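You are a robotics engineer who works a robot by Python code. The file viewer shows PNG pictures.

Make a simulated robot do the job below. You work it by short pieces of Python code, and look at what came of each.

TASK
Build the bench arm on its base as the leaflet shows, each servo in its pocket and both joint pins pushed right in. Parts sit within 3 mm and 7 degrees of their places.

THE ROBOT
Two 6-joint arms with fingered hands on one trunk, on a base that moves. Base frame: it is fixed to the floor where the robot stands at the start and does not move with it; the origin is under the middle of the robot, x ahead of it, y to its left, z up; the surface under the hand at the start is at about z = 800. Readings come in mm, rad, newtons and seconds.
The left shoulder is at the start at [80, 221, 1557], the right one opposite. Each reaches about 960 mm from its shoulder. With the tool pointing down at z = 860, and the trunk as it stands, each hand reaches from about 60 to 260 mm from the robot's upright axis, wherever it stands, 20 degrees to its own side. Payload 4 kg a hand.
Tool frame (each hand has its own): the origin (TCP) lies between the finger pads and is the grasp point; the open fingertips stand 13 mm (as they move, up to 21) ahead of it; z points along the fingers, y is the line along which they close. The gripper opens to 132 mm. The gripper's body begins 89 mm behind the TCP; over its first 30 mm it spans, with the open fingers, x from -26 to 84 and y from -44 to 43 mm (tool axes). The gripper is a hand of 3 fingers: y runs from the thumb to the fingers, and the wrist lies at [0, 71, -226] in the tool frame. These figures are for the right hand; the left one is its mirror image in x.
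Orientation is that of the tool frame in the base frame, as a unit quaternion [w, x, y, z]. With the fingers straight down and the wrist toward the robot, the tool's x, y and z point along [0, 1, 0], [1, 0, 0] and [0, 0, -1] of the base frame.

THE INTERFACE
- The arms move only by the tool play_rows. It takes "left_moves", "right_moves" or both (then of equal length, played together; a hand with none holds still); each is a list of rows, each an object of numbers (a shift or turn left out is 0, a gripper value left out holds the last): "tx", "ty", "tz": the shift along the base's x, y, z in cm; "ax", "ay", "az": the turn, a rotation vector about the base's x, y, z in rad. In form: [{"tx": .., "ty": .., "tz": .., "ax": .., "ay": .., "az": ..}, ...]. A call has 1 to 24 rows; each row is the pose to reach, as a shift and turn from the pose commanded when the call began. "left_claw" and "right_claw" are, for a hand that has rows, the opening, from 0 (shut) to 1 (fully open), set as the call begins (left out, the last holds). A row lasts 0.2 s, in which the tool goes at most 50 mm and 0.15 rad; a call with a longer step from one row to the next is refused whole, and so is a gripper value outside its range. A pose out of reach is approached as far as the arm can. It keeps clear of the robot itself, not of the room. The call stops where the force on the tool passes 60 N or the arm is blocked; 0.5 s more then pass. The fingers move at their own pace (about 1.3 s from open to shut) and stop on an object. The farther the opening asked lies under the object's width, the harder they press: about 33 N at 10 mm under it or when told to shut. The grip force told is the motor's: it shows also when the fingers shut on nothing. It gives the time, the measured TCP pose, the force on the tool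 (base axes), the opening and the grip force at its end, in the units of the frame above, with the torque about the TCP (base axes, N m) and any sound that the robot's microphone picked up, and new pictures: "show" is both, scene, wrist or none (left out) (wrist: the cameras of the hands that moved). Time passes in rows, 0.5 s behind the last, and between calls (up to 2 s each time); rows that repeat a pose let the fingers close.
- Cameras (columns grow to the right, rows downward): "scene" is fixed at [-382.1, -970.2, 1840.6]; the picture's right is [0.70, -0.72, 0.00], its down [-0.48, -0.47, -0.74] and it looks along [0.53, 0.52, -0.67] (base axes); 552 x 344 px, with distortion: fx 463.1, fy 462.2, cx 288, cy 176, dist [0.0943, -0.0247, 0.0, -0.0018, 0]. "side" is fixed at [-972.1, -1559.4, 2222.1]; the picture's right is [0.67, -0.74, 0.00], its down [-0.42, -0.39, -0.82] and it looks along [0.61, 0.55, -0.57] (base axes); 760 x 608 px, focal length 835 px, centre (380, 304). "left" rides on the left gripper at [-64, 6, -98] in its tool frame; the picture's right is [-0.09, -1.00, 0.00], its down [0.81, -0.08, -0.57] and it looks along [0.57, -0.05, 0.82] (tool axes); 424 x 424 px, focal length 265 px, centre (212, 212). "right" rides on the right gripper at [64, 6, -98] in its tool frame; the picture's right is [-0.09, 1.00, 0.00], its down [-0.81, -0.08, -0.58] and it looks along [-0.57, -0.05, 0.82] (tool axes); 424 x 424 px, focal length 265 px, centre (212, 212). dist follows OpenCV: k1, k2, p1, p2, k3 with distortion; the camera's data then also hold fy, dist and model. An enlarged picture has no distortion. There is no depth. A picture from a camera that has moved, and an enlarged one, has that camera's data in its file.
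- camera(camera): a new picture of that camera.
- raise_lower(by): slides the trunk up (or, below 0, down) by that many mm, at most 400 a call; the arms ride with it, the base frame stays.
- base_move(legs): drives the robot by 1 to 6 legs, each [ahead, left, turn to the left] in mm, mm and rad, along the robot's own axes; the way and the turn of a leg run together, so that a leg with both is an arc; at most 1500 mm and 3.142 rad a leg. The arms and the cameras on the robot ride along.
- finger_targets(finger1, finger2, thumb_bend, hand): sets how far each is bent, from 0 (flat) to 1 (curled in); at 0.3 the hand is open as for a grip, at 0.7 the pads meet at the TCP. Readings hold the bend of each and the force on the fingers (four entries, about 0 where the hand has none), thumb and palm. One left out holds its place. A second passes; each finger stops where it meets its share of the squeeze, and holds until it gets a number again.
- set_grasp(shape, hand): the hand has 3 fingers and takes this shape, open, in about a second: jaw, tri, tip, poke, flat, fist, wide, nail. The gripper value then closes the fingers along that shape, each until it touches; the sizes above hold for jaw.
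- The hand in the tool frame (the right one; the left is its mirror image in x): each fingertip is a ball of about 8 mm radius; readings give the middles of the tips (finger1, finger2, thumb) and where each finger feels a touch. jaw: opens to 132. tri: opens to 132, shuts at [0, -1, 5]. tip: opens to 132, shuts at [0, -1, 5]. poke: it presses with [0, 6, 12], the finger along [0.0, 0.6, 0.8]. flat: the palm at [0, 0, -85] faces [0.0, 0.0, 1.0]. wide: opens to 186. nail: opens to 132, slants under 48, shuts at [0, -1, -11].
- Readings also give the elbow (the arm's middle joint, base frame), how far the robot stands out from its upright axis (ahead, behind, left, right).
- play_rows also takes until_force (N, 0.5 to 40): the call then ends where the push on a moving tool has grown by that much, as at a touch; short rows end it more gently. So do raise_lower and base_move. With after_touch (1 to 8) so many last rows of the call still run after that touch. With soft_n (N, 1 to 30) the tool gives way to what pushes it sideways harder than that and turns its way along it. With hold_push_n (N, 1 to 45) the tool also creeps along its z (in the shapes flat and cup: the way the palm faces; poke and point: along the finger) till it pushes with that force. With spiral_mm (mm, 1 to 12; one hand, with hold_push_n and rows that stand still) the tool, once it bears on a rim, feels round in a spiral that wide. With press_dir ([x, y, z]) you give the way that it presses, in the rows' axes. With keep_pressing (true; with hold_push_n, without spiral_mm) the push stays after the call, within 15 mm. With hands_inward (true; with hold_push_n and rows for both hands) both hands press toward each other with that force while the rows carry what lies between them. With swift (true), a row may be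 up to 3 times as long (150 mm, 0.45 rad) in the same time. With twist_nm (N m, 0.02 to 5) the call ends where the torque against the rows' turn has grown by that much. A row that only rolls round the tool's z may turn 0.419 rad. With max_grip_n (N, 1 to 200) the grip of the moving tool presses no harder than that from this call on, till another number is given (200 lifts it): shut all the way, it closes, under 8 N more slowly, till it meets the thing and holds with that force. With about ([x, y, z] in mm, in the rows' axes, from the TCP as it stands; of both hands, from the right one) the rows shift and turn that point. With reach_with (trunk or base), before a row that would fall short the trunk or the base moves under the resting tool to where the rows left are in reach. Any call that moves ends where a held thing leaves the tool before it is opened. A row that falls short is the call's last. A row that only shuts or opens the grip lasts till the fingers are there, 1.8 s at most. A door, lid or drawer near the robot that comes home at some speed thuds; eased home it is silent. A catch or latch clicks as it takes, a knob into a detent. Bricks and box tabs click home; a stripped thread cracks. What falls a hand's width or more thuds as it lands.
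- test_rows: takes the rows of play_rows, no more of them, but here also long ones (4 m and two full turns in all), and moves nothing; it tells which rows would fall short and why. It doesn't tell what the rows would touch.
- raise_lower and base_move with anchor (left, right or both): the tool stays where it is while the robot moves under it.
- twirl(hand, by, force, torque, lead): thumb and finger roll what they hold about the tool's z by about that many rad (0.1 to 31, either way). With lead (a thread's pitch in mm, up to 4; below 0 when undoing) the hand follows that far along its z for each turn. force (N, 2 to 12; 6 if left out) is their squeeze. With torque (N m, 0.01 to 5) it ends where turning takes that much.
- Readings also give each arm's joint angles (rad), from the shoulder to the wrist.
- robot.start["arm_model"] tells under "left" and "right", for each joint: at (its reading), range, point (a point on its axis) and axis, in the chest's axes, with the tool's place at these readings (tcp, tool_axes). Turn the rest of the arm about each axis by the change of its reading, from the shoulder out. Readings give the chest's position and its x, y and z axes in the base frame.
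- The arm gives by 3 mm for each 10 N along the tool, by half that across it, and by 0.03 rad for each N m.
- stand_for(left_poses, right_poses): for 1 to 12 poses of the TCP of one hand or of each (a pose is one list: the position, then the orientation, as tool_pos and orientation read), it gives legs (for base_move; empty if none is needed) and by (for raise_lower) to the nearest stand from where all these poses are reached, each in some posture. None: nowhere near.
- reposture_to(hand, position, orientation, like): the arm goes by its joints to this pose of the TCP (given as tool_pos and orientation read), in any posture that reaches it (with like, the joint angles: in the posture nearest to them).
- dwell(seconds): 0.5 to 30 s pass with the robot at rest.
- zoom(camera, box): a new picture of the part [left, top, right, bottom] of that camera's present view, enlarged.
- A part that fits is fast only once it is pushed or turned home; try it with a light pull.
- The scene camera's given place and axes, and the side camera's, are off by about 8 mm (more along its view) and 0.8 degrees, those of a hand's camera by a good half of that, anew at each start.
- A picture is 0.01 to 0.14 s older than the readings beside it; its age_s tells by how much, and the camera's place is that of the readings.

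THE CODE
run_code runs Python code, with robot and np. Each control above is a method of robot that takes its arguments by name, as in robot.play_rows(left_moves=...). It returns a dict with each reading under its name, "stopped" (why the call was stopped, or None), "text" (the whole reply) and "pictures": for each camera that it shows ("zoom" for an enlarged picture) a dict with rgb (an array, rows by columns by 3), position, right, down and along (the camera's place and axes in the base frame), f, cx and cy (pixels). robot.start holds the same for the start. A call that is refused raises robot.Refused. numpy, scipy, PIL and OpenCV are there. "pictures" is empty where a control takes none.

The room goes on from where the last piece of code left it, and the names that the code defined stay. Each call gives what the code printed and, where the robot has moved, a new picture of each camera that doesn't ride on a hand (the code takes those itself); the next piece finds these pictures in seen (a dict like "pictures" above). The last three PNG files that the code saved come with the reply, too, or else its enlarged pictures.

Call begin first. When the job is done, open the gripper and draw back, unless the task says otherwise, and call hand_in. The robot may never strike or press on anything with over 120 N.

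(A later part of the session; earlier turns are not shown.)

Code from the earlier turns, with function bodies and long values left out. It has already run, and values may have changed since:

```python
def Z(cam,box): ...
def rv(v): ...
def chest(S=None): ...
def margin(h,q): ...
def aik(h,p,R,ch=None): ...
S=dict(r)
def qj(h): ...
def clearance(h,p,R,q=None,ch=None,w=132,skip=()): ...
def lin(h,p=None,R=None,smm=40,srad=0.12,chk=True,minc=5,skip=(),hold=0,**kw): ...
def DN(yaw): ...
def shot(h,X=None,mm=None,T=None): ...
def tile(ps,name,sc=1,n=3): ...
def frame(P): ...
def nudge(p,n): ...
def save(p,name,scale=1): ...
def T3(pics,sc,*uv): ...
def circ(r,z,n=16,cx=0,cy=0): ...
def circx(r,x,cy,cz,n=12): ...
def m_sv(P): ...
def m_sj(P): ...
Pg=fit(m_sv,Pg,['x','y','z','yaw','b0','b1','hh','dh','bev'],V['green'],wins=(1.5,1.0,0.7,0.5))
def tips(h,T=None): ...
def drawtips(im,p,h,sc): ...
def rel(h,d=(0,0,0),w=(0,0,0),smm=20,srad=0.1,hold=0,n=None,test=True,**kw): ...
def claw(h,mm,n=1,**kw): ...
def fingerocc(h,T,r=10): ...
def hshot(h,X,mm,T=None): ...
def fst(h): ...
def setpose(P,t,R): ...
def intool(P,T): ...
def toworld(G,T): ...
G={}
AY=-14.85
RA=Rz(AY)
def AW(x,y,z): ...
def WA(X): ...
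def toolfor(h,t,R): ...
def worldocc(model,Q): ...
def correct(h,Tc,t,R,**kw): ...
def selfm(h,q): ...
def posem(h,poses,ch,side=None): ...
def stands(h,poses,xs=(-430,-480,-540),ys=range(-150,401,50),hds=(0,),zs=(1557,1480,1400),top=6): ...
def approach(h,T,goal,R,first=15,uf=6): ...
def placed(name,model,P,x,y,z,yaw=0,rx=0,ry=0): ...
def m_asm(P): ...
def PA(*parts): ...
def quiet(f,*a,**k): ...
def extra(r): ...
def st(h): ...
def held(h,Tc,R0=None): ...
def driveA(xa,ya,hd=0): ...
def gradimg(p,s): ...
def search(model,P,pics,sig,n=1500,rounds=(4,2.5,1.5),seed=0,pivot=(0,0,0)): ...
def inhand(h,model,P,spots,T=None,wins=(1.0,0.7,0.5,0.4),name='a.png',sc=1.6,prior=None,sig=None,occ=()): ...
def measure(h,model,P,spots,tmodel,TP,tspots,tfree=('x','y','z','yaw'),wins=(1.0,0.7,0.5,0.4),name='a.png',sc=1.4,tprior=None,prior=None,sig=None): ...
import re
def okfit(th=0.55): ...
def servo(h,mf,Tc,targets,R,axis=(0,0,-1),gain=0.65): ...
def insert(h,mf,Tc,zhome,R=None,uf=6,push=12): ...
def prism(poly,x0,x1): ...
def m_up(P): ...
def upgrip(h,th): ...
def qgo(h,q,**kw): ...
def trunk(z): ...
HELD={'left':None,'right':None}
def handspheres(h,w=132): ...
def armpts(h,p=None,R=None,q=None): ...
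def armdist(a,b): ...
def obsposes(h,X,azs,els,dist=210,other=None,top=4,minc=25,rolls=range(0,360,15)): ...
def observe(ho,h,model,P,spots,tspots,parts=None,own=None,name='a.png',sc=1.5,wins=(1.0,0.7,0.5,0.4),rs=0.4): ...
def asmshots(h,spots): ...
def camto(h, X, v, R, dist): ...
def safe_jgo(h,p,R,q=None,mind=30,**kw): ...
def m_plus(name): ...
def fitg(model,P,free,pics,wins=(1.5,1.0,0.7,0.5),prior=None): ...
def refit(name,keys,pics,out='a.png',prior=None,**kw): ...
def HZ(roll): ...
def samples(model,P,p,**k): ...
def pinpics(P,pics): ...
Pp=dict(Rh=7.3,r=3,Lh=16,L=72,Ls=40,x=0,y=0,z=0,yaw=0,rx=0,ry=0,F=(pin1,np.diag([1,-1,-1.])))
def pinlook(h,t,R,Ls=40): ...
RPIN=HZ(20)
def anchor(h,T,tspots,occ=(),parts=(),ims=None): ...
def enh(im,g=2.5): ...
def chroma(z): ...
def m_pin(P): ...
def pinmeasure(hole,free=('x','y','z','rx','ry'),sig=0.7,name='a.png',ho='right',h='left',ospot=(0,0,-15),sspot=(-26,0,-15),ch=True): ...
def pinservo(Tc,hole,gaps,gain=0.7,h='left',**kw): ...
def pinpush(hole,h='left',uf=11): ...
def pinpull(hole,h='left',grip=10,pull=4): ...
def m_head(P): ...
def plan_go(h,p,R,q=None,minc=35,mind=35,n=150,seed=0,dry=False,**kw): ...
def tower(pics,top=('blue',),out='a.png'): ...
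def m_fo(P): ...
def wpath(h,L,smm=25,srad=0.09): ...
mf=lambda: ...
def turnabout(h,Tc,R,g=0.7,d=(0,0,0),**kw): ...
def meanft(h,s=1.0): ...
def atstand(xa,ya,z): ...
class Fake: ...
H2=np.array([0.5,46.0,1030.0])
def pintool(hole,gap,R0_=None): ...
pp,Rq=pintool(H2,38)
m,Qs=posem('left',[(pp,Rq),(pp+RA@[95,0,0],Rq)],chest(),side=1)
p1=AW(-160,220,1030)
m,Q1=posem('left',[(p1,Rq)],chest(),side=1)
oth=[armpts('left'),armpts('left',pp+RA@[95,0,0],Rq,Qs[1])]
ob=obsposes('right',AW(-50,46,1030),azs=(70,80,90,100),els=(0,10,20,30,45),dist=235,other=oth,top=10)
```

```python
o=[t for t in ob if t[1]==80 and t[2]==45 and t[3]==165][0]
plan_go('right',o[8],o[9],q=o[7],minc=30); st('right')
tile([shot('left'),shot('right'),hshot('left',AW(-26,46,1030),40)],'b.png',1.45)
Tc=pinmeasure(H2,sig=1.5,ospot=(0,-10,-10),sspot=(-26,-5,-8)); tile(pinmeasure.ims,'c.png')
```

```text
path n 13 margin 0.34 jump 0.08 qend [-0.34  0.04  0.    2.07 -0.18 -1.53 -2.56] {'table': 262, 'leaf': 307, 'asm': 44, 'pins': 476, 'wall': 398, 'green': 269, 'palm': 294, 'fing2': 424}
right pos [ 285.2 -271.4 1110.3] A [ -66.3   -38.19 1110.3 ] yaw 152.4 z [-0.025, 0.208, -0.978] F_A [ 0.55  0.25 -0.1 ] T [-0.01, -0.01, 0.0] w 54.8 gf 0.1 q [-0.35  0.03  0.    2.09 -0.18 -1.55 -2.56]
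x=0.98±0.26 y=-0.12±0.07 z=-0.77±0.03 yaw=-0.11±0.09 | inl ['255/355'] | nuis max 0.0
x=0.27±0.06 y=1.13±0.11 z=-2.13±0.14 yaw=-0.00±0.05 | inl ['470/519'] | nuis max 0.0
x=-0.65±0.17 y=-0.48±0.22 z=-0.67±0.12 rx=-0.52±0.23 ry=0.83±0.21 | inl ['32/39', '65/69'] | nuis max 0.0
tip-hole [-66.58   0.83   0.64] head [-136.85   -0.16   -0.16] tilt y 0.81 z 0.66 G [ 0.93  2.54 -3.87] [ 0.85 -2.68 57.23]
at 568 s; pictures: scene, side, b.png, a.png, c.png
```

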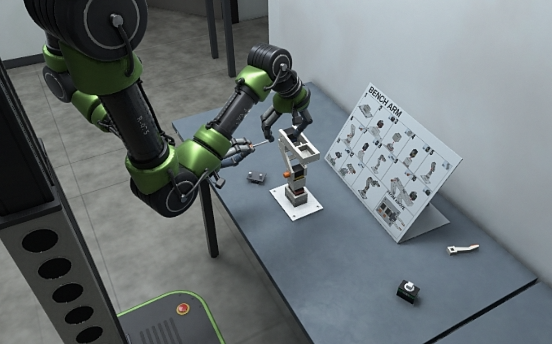

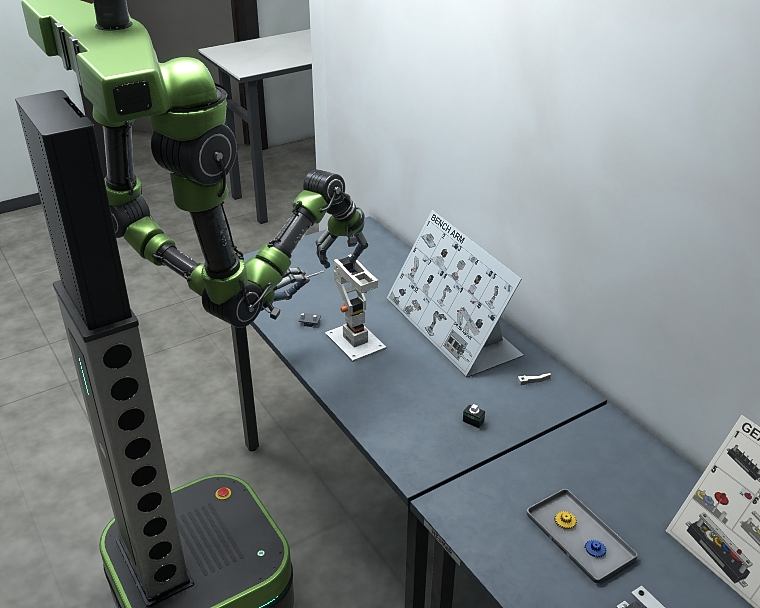

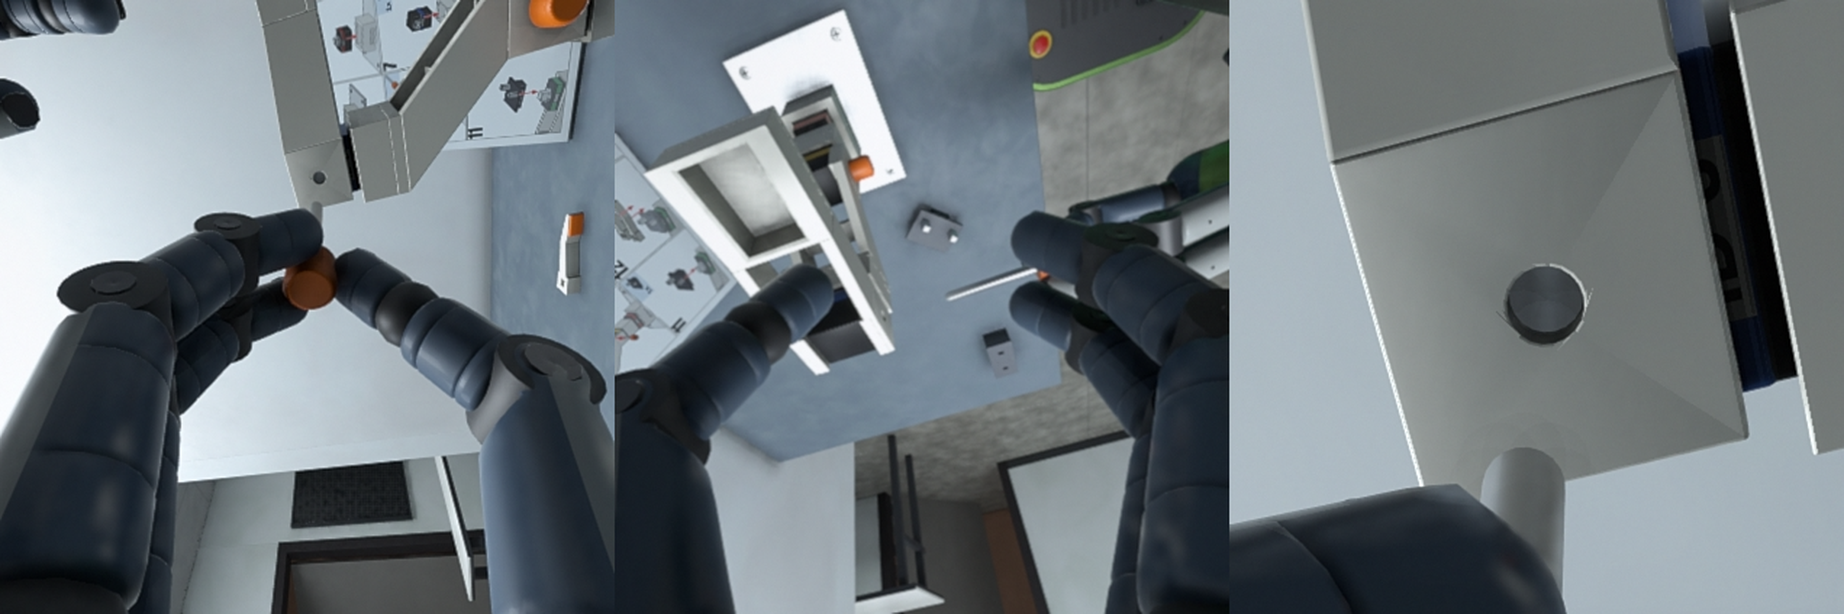

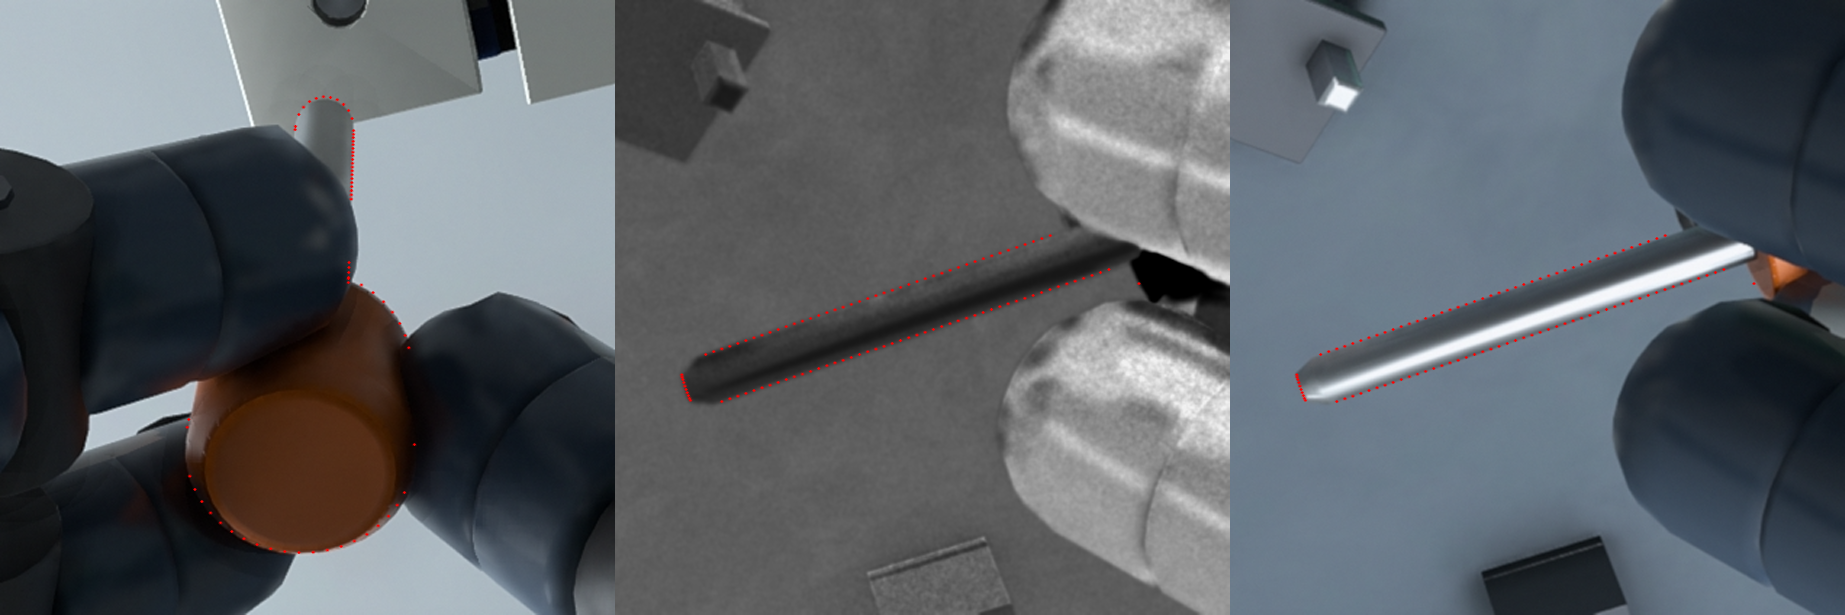

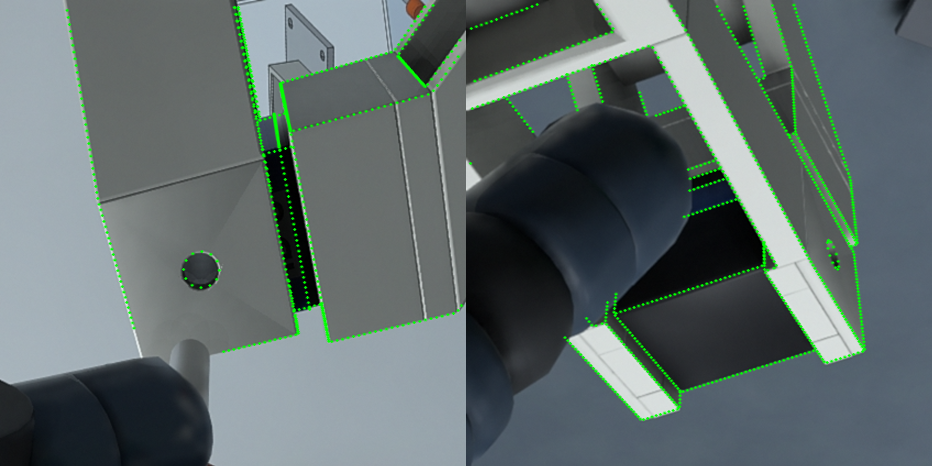

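```python
kwp=dict(ospot=(0,-10,-10),sspot=(-26,-5,-8))
Tc=pinservo(Tc,H2,[22,10,5,3],**kwp); fst('left')
```

```text
tip-hole [-49.05  -0.53  -0.37] head [-119.34   -0.53   -0.31] tilt y -0.00 z -0.05 ["'247/348'", "'473/520'", "'34/39'", "'80/84'"] F [-0.78  0.62 -0.4 ]
tip-hole [-36.87  -0.62  -0.45] head [-107.15   -0.33   -0.23] tilt y -0.24 z -0.18 ["'242/332'", "'458/504'", "'37/41'", "'70/83'"] F [ 0.17  0.15 -0.1 ]
tip-hole [-31.17  -0.31  -0.97] head [-101.46    0.04   -0.73] tilt y -0.29 z -0.19 ["'237/339'", "'442/496'", "'33/41'", "'73/82'"] F [ 0.92  0.04 -0.6 ]
tip-hole [-29.31   0.35   0.27] head [-99.6    0.22  -0.03] tilt y 0.11 z 0.24 ["'247/334'", "'439/497'", "'35/41'", "'75/83'"] F [-0.53  0.07  0.2 ]
  fingers [8.6, 10.8, 0.0, 0.0, 12.0, 0.0] [[-12.3, 7.8, 5.1], [12.2, 10.2, 4.7], [0.4, -11.6, 2.9]] w 6.6 gf 13.9 F [-0.5, 0.2, 0.2]
at 572 s; pictures: scene, side, a.png
```

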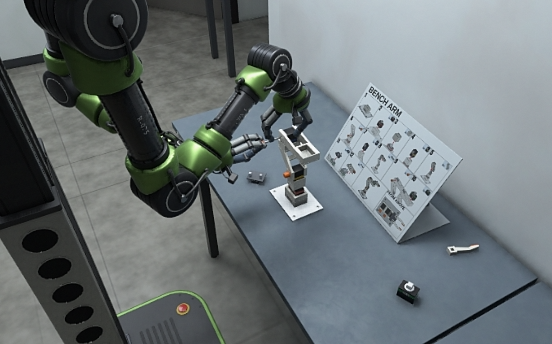

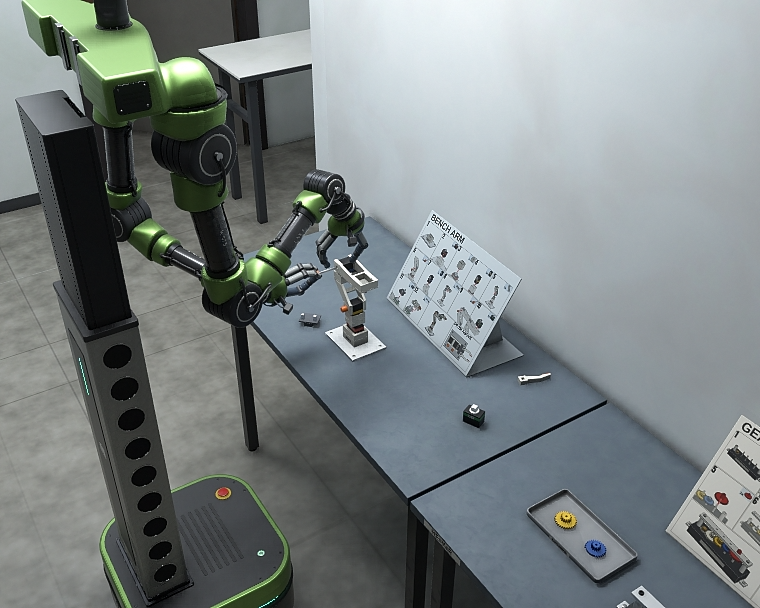

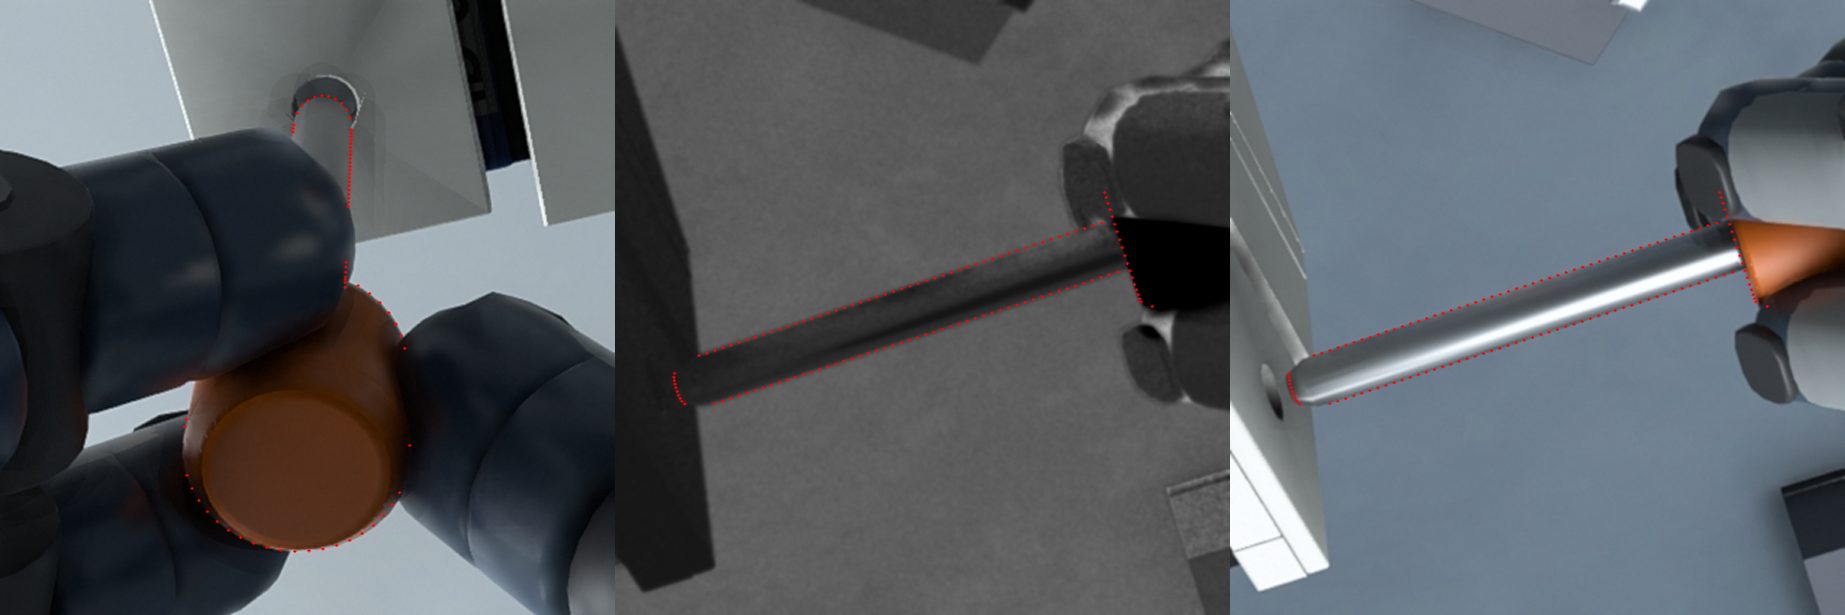

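```python
def feed(h,d,uf=4):
    r=rel(h,RA@[d,0,0],smm=1.5,until_force=uf); st(h); meanft(h,0.6); return r['stopped']
for d,uf in((12,4),(20,4),(20,5)):
    s=feed('left',d,uf)
    Tc=quiet(pinmeasure,H2,**kwp); print(pinmeasure.s,re.findall(r"'\d+/\d+'",quiet.out))
    if s: break
```

```text
left pos [ 291.4 -186.1 1027.8] A [ -82.17   45.85 1027.8 ] yaw -113.7 z [0.959, -0.28, 0.048] F_A [-0.34 -0.3  -0.2 ] T [0.01, 0.0, -0.01] w 6.6 gf 14.2 q [-1.   -0.25  0.    1.61 -1.   -1.18  1.15]
  meanF_A [ 0.27  0.22 -0.26] T_A [-0.022, 0.005, 0.05]
tip-hole [-17.8    0.31   0.07] head [-88.08  -0.58   0.74] tilt y 0.72 z -0.54 ["'258/330'", "'438/496'", "'20/29'", "'62/66'"]
left pos [ 309.5 -190.9 1026.8] A [ -63.44   45.85 1026.8 ] yaw -113.4 z [0.959, -0.279, 0.046] F_A [-0.46 -0.22 -0.5 ] T [-0.01, 0.0, 0.03] w 6.6 gf 14.0 q [-0.94 -0.23  0.    1.58 -1.   -1.14  1.11]
  meanF_A [-0.34  0.31 -0.68] T_A [0.005, -0.019, 0.0]
tip-hole [ 1.46  0.92 -0.21] head [-68.82   0.19   1.06] tilt y 0.60 z -1.03 ["'239/300'", "'440/495'", "'16/18'", "'36/40'"]
left pos [ 330.  -195.8 1027.3] A [ -42.37   46.37 1027.3 ] yaw -113.5 z [0.958, -0.283, 0.045] F_A [-0.44  0.09  0.1 ] T [0.01, 0.02, 0.01] w 6.3 gf 14.4 q [-0.88 -0.19  0.    1.55 -1.   -1.09  1.07]
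  meanF_A [-0.3   0.27 -0.16] T_A [-0.022, 0.005, 0.02]
tip-hole [22.89  1.52 -1.22] head [-47.37   0.45   0.44] tilt y 0.87 z -1.36 ["'189/251'", "'387/458'", "'13/14'", "'9/11'"]
at 583 s; pictures: scene, side, a.png
```

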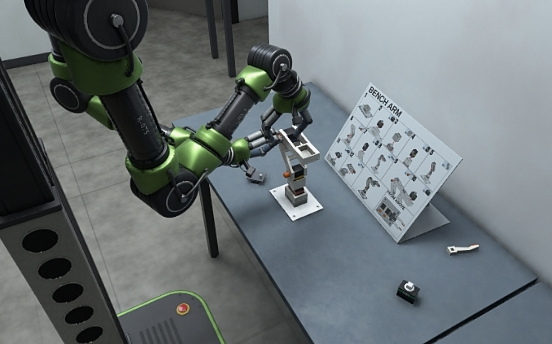

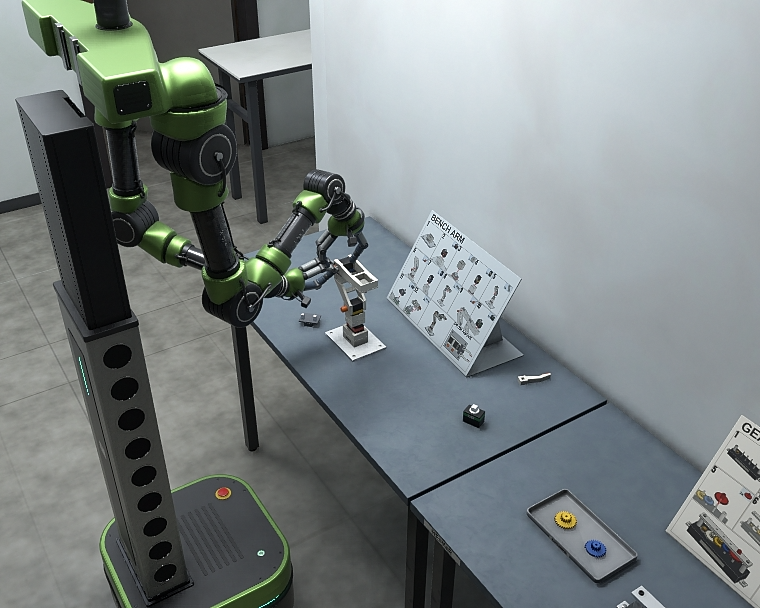

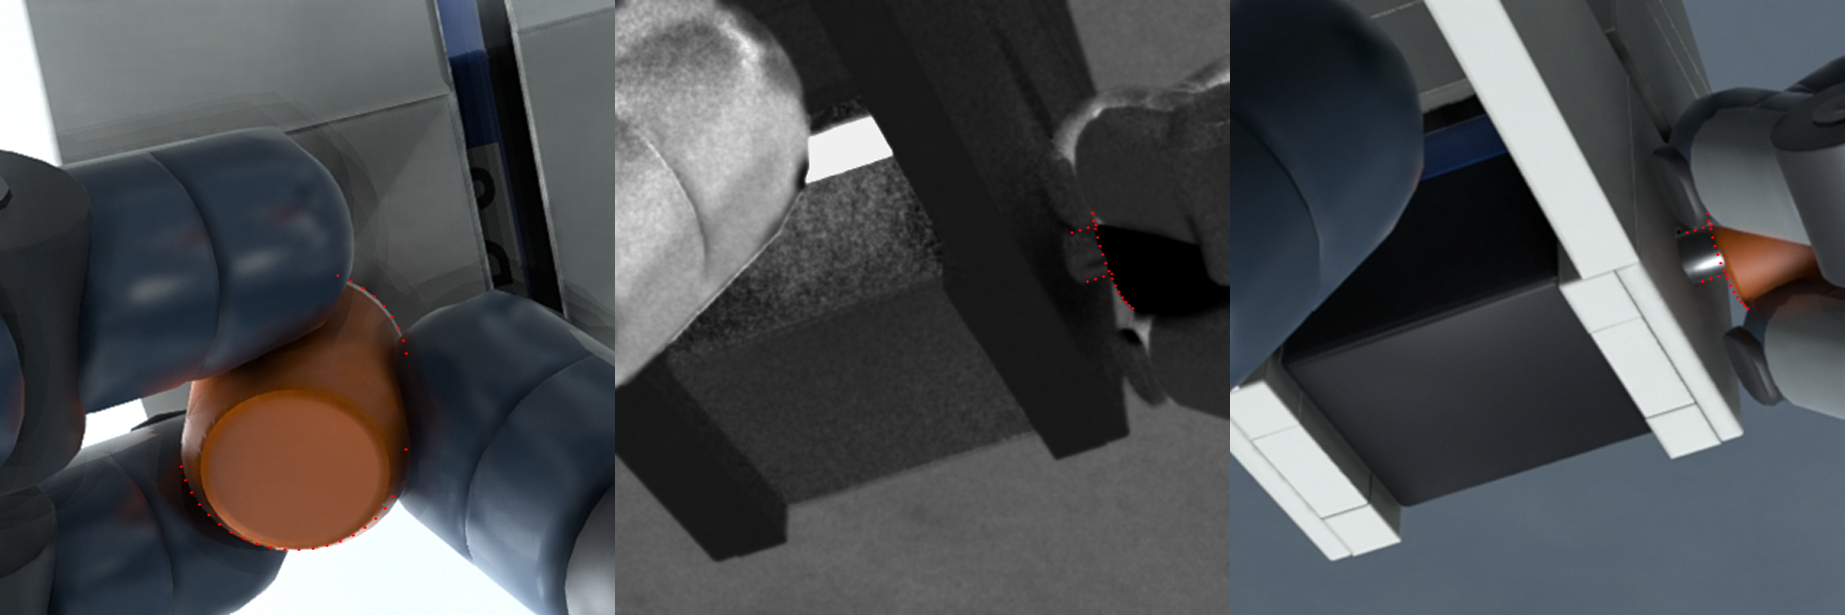

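```python
zb0=hshot('right',AW(-15,46,1030),75)
pinpush(H2,uf=6); meanft('left')
zb1=hshot('right',AW(-15,46,1030),75); tile([zb0,zb1,hshot('left',AW(-30,46,1030),60)],'a.png',1.45)
```

```text
thumb [-63.87   2.23 -10.58]
tips [[-63.46 -17.45  14.64]
 [-64.14   5.3   22.92]
 [-64.12   2.4   -3.51]]
   >> stopped in row 18 (left hand): the force on the tool changed by as much as was asked; the commanded pose now lies on the row's line, as far along as the tool got
STOPPED stopped in row 18 (left hand): the force on the tool changed by as much as was asked; the commanded pose now lies on the row's line, as far along as the tool got
left pos [ 318.9 -194.1 1037.7] A [ -53.53   45.17 1037.7 ] yaw -113.0 z [0.959, -0.28, 0.043] F_A [-4.62 -0.91  1.2 ] T [0.01, 0.04, 0.0] w 8.1 gf 0.0 q [-0.91 -0.21  0.    1.6  -0.98 -1.13  1.06]
  fingers [0.0, 0.0, 0.0, 0.1, 5.3, 0.0] [[-12.2, 11.2, 6.0], [12.0, 11.2, 5.1], [0.2, -12.6, 4.0]] w 8.1 gf 0.0 F [-4.7, 0.3, 1.2]
tips [[-48.31 -16.31  14.78]
 [-49.     6.45  23.02]
 [-49.02   3.51  -3.41]]
  meanF_A [-1.86  0.29  0.1 ] T_A [0.015, -0.017, 0.02]
at 593 s; pictures: scene, side, a.png
```

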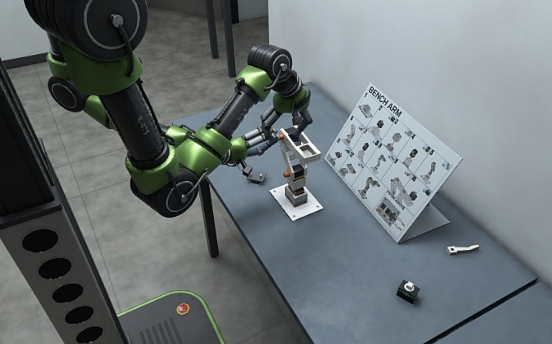

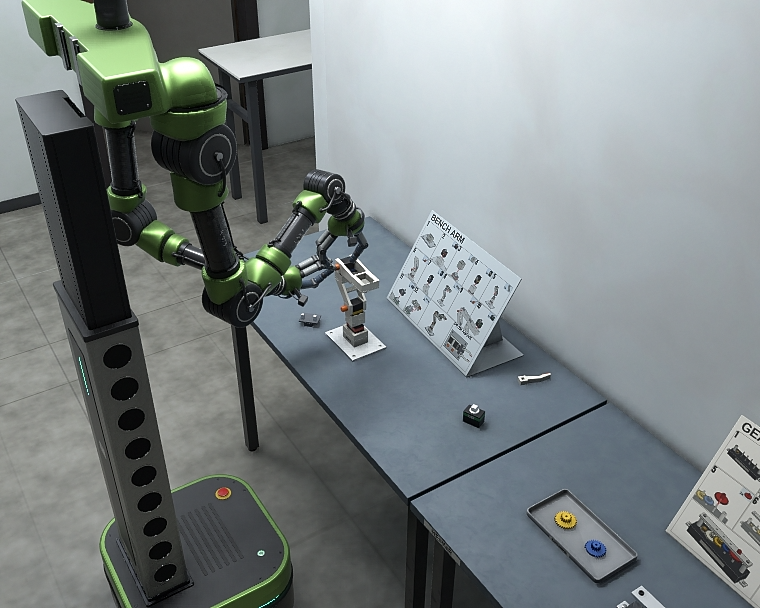

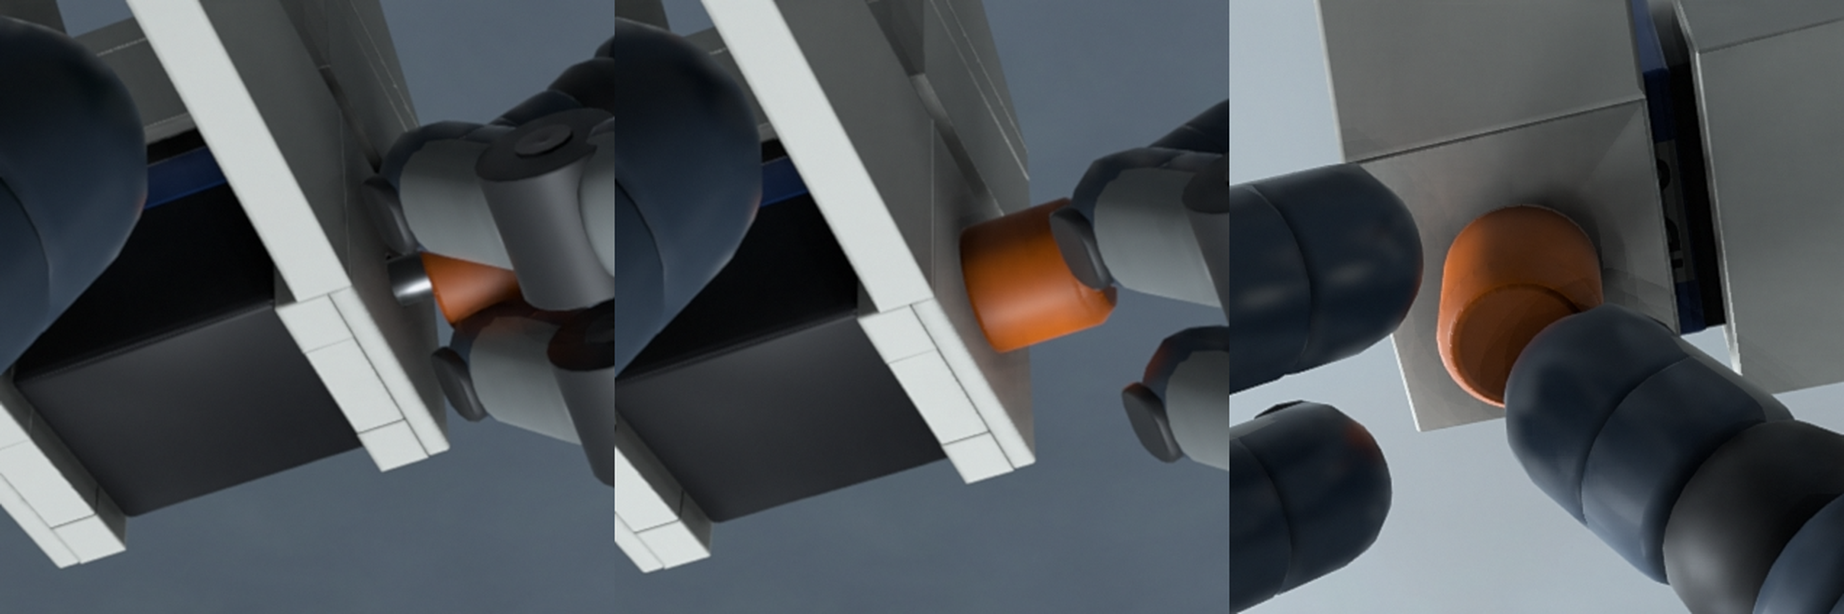

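```python
rel('left',RA@[-12,0,0],smm=4,hold=1); meanft('left')
zb2=hshot('right',AW(-15,46,1030),75)
pinpull(H2,pull=4)
```

```text
meanF_A [0.17 0.06 0.24] T_A [-0.027, 0.024, 0.02]
pin in tool [ 0.76  0.72 23.1 ]
left pos [ 332.1 -195.5 1027.2] A [ -40.42   47.2  1027.2 ] yaw -113.2 z [0.959, -0.281, 0.044] F_A [-2.38  0.4  -0.2 ] T [-0.01, 0.03, 0.01] w 21.8 gf 0.0 q [-0.87 -0.19  0.    1.55 -1.   -1.08  1.07]
  fingers [4.0, 6.1, 0.0, 0.1, 9.2, 0.0] [[-11.8, 10.6, 5.0], [11.9, 10.6, 4.9], [0.1, -12.6, 3.3]] w 7.7 gf 9.6 F [-1.8, 0.8, 0.4]
left pos [ 327.3 -196.7 1025.8] A [ -44.75   44.81 1025.8 ] yaw -113.2 z [0.959, -0.281, 0.044] F_A [ 2.83 -1.32  0.2 ] T [-0.09, 0.05, -0.03] w 6.7 gf 10.1 q [-0.89 -0.2   0.    1.55 -1.   -1.09  1.08]
  fingers [3.8, 6.1, 0.1, 0.0, 8.8, 0.1] [[-11.8, 10.6, 5.0], [11.9, 10.6, 4.9], [0.1, -12.6, 3.3]] w 6.7 gf 10.1 F [2.4, -2.0, 0.2]
mean F [ 1.3  -0.32  0.  ]
at 605 s; pictures: scene, side, a.png
```

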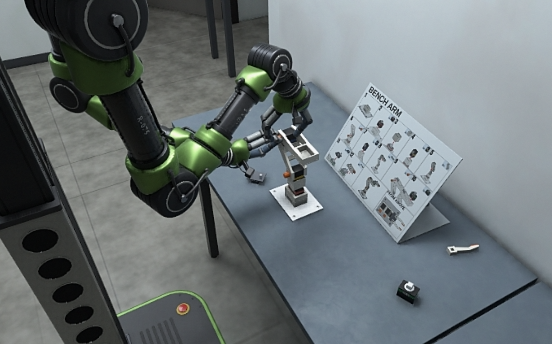

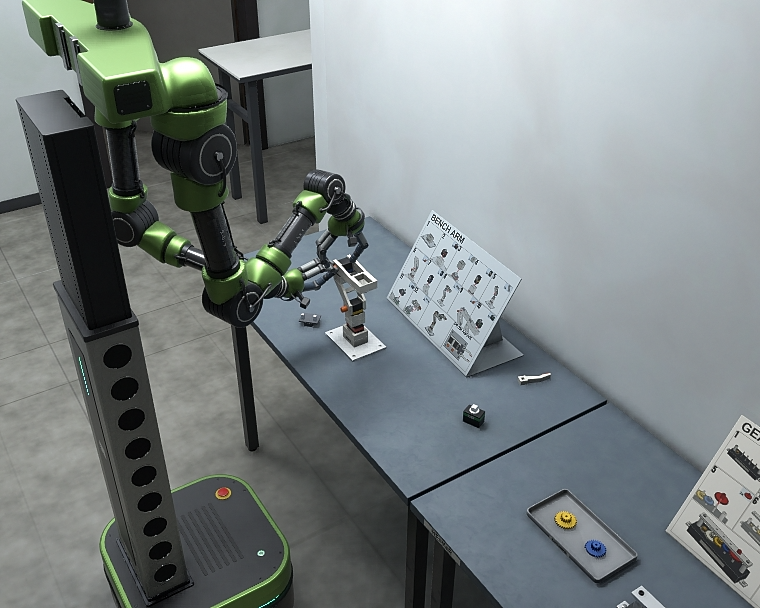

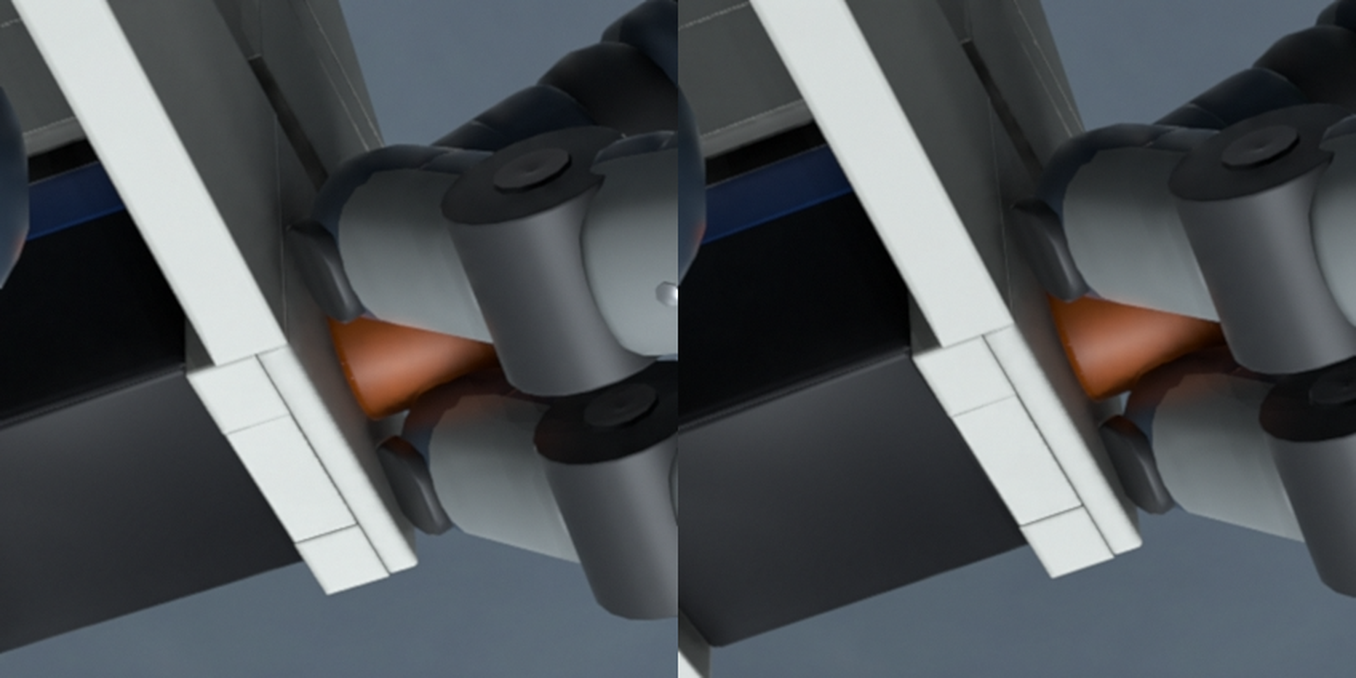

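```python
meanft('left',1.5)
rel('left',RA@[-1.5,0.7,0],smm=0.5,hold=3); F,_=meanft('left',1.5); z3=hshot('right',AW(-25,46,1030),60)
rel('left',RA@[3.5,0,0],smm=1,hold=2); F,_=meanft('left')
claw('left',24,2); rel('left',RA@[-60,0,0],smm=10,hold=1); st('left')
z4=hshot('right',AW(-15,46,1030),75); tile([z3,zb2,z4],'a.png',1.45)
```

```text
meanF_A [ 3.4  -1.13  0.11] T_A [-0.1, 0.066, -0.04]
  meanF_A [ 0.19 -0.03  0.08] T_A [-0.017, -0.015, -0.04]
  meanF_A [ 0.27  0.39 -0.3 ] T_A [-0.029, -0.008, -0.03]
left pos [ 269.9 -179.1 1027.6] A [-104.74   47.11 1027.6 ] yaw -113.5 z [0.959, -0.278, 0.047] F_A [0.26 0.17 0.2 ] T [-0.02, 0.03, 0.0] w 24.6 gf 0.0 q [-1.06 -0.28  0.    1.63 -1.   -1.23  1.19]
at 615 s; pictures: scene, side, a.png
```

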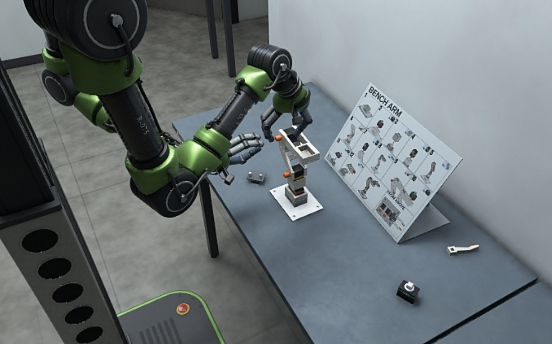

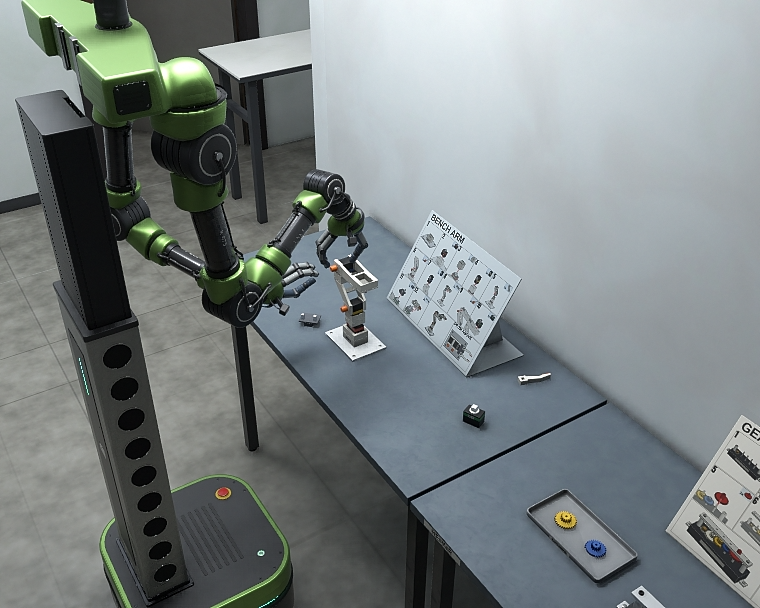

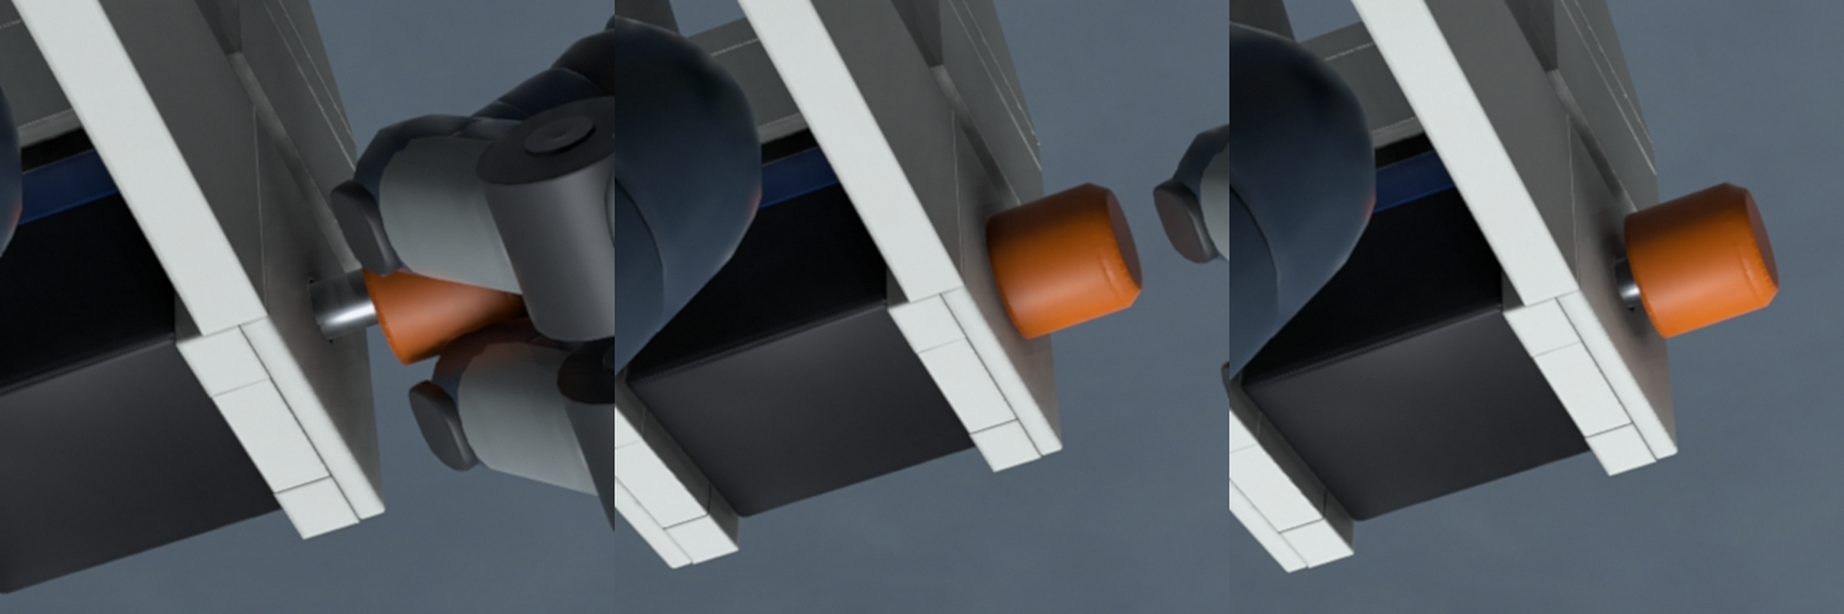

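```python
for h in('left','right'):
    for th in(-90,-70,-50,-30,0,30,50,70,90):
        R=rv(RA[:,0]*np.radians(th))@DN(AY); p=AW(-9,46,1030)-R[:,2]*4
        out=[]
        for q in aik(h,p,R)[:2]:
            m=min(margin(h,q),q[3]-0.45,selfm(h,q),abs(q[5])-0.2)
            if m>0: out.append((round(m,2),q,int(min(clearance(h,p,R,q,w=100).values()))))
        print(h,th,(R[:,2]@RA).round(2),out)
```

```text
left -90 [ 0. -1.  0.] []
left -70 [-0.   -0.94 -0.34] []
left -50 [-0.   -0.77 -0.64] []
left -30 [ 0.   -0.5  -0.87] []
left 0 [ 0.  0. -1.] []
left 30 [-0.    0.5  -0.87] []
left 50 [ 0.    0.77 -0.64] []
left 70 [ 0.    0.94 -0.34] []
left 90 [-0.  1.  0.] []
right -90 [ 0. -1.  0.] []
right -70 [-0.   -0.94 -0.34] []
right -50 [-0.   -0.77 -0.64] []
right -30 [ 0.   -0.5  -0.87] []
right 0 [ 0.  0. -1.] []
right 30 [-0.    0.5  -0.87] []
right 50 [ 0.    0.77 -0.64] []
right 70 [ 0.    0.94 -0.34] []
right 90 [-0.  1.  0.] []
at 615 s; pictures: none, as the robot has not moved
```

```python
for h in('left','right'):
    for th in((-75,-60,-45,-30) if h=='left' else (30,45,60)):
        R=rv(RA[:,0]*np.radians(th))@DN(AY); p=AW(-9,46,1030)-R[:,2]*4
        print(th,int(min(clearance(h,p,R,None,w=100).values())),end=' ')
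        stands(h,[(p,R),(p-R[:,2]*50,R)],xs=(-400,-450,-520),ys=range(-130,171,50),zs=(1580,1500),top=4)
```

```text
-75 12 left [(0.0, -520, 170, 0, 1580), (-0.02, -400, 170, 0, 1580), (-0.03, -450, 170, 0, 1580), (-0.09, -400, 170, 0, 1500)] | now -0.21
-60 13 left [(-0.03, -400, 170, 0, 1580), (-0.03, -520, 170, 0, 1580), (-0.05, -450, 170, 0, 1580), (-0.12, -400, 170, 0, 1500)] | now -0.27
-45 13 left [(-0.08, -400, 170, 0, 1580), (-0.08, -520, 170, 0, 1580), (-0.09, -450, 170, 0, 1580), (-0.16, -520, 120, 0, 1580)] | now -0.31
-30 12 left [(-0.14, -520, 170, 0, 1580), (-0.15, -400, 170, 0, 1580), (-0.16, -450, 170, 0, 1580), (-0.22, -520, 120, 0, 1580)] | now -0.36
30 12 right [(-0.05, -520, -130, 0, 1580), (-0.06, -400, -130, 0, 1580), (-0.07, -450, -130, 0, 1580), (-0.13, -520, -80, 0, 1580)] | now -0.32
45 12 right [(0.03, -400, -130, 0, 1580), (0.02, -520, -130, 0, 1580), (0.01, -450, -130, 0, 1580), (-0.07, -400, -80, 0, 1580)] | now -0.26
60 1 right [(0.08, -400, -130, 0, 1580), (0.07, -520, -130, 0, 1580), (0.06, -450, -130, 0, 1580), (-0.0, -400, -130, 0, 1500)] | now -0.22
at 615 s; pictures: none, as the robot has not moved
```

```python
for th in(-85,-75,-60):
    R=rv(RA[:,0]*np.radians(th))@DN(AY); p=AW(-9,46,1030)-R[:,2]*4
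    stands('left',[(p,R),(p-R[:,2]*70,R)],xs=(-520,-560),ys=range(200,501,50),hds=(0,),zs=(1580,1500),top=6)
print(S['stands out'], S['robot x, y, heading'])
save(Z('side',[0,200,560,608]),'a.png',1.3)
```

```text
left [(0.01, -520, 250, 0, 1500), (-0.05, -520, 300, 0, 1500), (-0.08, -520, 200, 0, 1500), (-0.12, -560, 200, 0, 1500), (-9.0, -520, 500, 0, 1580), (-9.0, -520, 500, 0, 1500)] | now -9.00
left [(0.1, -520, 300, 0, 1500), (0.01, -520, 250, 0, 1500), (0.01, -560, 250, 0, 1500), (-0.0, -520, 350, 0, 1500), (-0.08, -520, 200, 0, 1580), (-0.08, -560, 200, 0, 1500)] | now -0.25
left [(0.15, -520, 350, 0, 1500), (0.07, -520, 250, 0, 1580), (0.06, -520, 300, 0, 1500), (0.06, -560, 300, 0, 1500), (-0.02, -520, 200, 0, 1580), (-0.03, -520, 250, 0, 1500)] | now -0.31
[548.0, 290.0, 357.0, 312.0] [-151.8, -81.8, -0.264]
at 615 s; pictures: a.png
```

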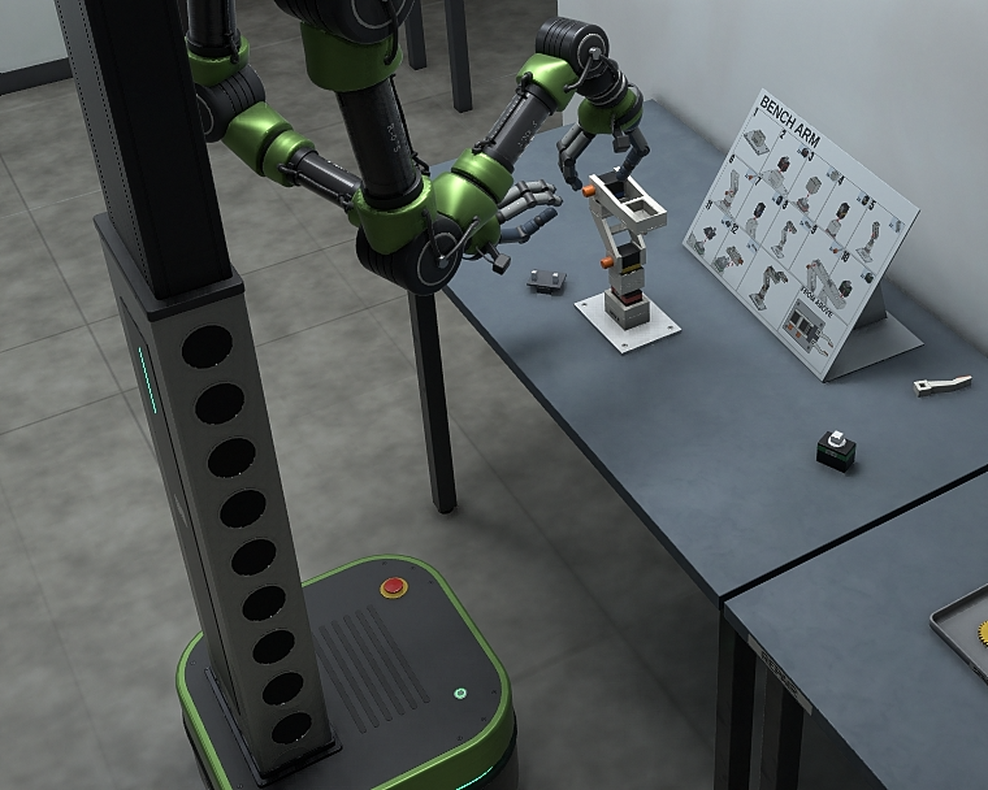

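```python
for th in(35,45,55):
    R=rv(RA[:,0]*np.radians(th))@DN(AY); p=AW(-9,46,1030)-R[:,2]*4
    print(th,{k:int(v) for k,v in clearance('right',p,R,None,w=100).items()})
    stands('right',[(p,R),(p+[0,0,40],R)],xs=(-520,-550),ys=range(-400,-149,50),hds=(0,),zs=(1585,1540,1480),top=6)
tg,Rg=frame(Pg); pkG=tg+[0,0,33.5]
for yw in(Pg['yaw']+180,Pg['yaw']):
    stands('right',[(pkG,DN(yw)),(pkG+[0,0,50],DN(yw))],xs=(-420,-520),ys=range(-400,1,50),zs=(1585,1540,1480),top=5)
stands('right',[(AW(0.3,-49.8,1053),DN(165.15)),(AW(0.3,-49.8,1110),DN(165.15))],xs=(-420,-520),ys=range(-400,1,50),zs=(1585,1540,1480),top=5)
```

```text
35 {'table': 214, 'leaf': 218, 'asm': 12, 'pins': 376, 'wall': 274, 'green': 431, 'palm': 193, 'fing2': 488}
right [(0.16, -520, -200, 0, 1585), (0.12, -550, -200, 0, 1540), (0.12, -550, -250, 0, 1480), (0.11, -550, -150, 0, 1585), (0.1, -520, -250, 0, 1540), (0.09, -520, -200, 0, 1540)] | now -0.25
45 {'table': 212, 'leaf': 218, 'asm': 12, 'pins': 376, 'wall': 274, 'green': 392, 'palm': 193, 'fing2': 452}
right [(0.16, -520, -200, 0, 1585), (0.16, -520, -250, 0, 1540), (0.16, -520, -300, 0, 1480), (0.16, -550, -200, 0, 1540), (0.16, -550, -250, 0, 1480), (0.14, -520, -200, 0, 1540)] | now -0.22
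55 {'table': 211, 'leaf': 217, 'asm': 10, 'pins': 376, 'wall': 274, 'green': 352, 'palm': 193, 'fing2': 416}
right [(0.21, -550, -250, 0, 1480), (0.19, -520, -250, 0, 1480), (0.18, -520, -200, 0, 1540), (0.18, -520, -300, 0, 1480), (0.16, -520, -150, 0, 1585), (0.11, -520, -250, 0, 1540)] | now -0.19
right [(0.78, -420, -50, 0, 1540), (0.75, -420, -50, 0, 1480), (0.73, -420, -100, 0, 1480), (0.72, -420, -100, 0, 1540), (0.71, -420, 0, 0, 1480)] | now -9.00
right [(0.14, -420, 0, 0, 1540), (0.08, -420, -50, 0, 1540), (0.02, -420, -100, 0, 1540), (0.0, -420, -200, 0, 1585), (-0.01, -420, -150, 0, 1585)] | now -9.00
right [(0.65, -520, -250, 0, 1585), (0.61, -520, -200, 0, 1585), (0.59, -520, -300, 0, 1540), (0.57, -420, -350, 0, 1585), (0.55, -520, -250, 0, 1540)] | now 0.16
at 615 s; pictures: none, as the robot has not moved
```

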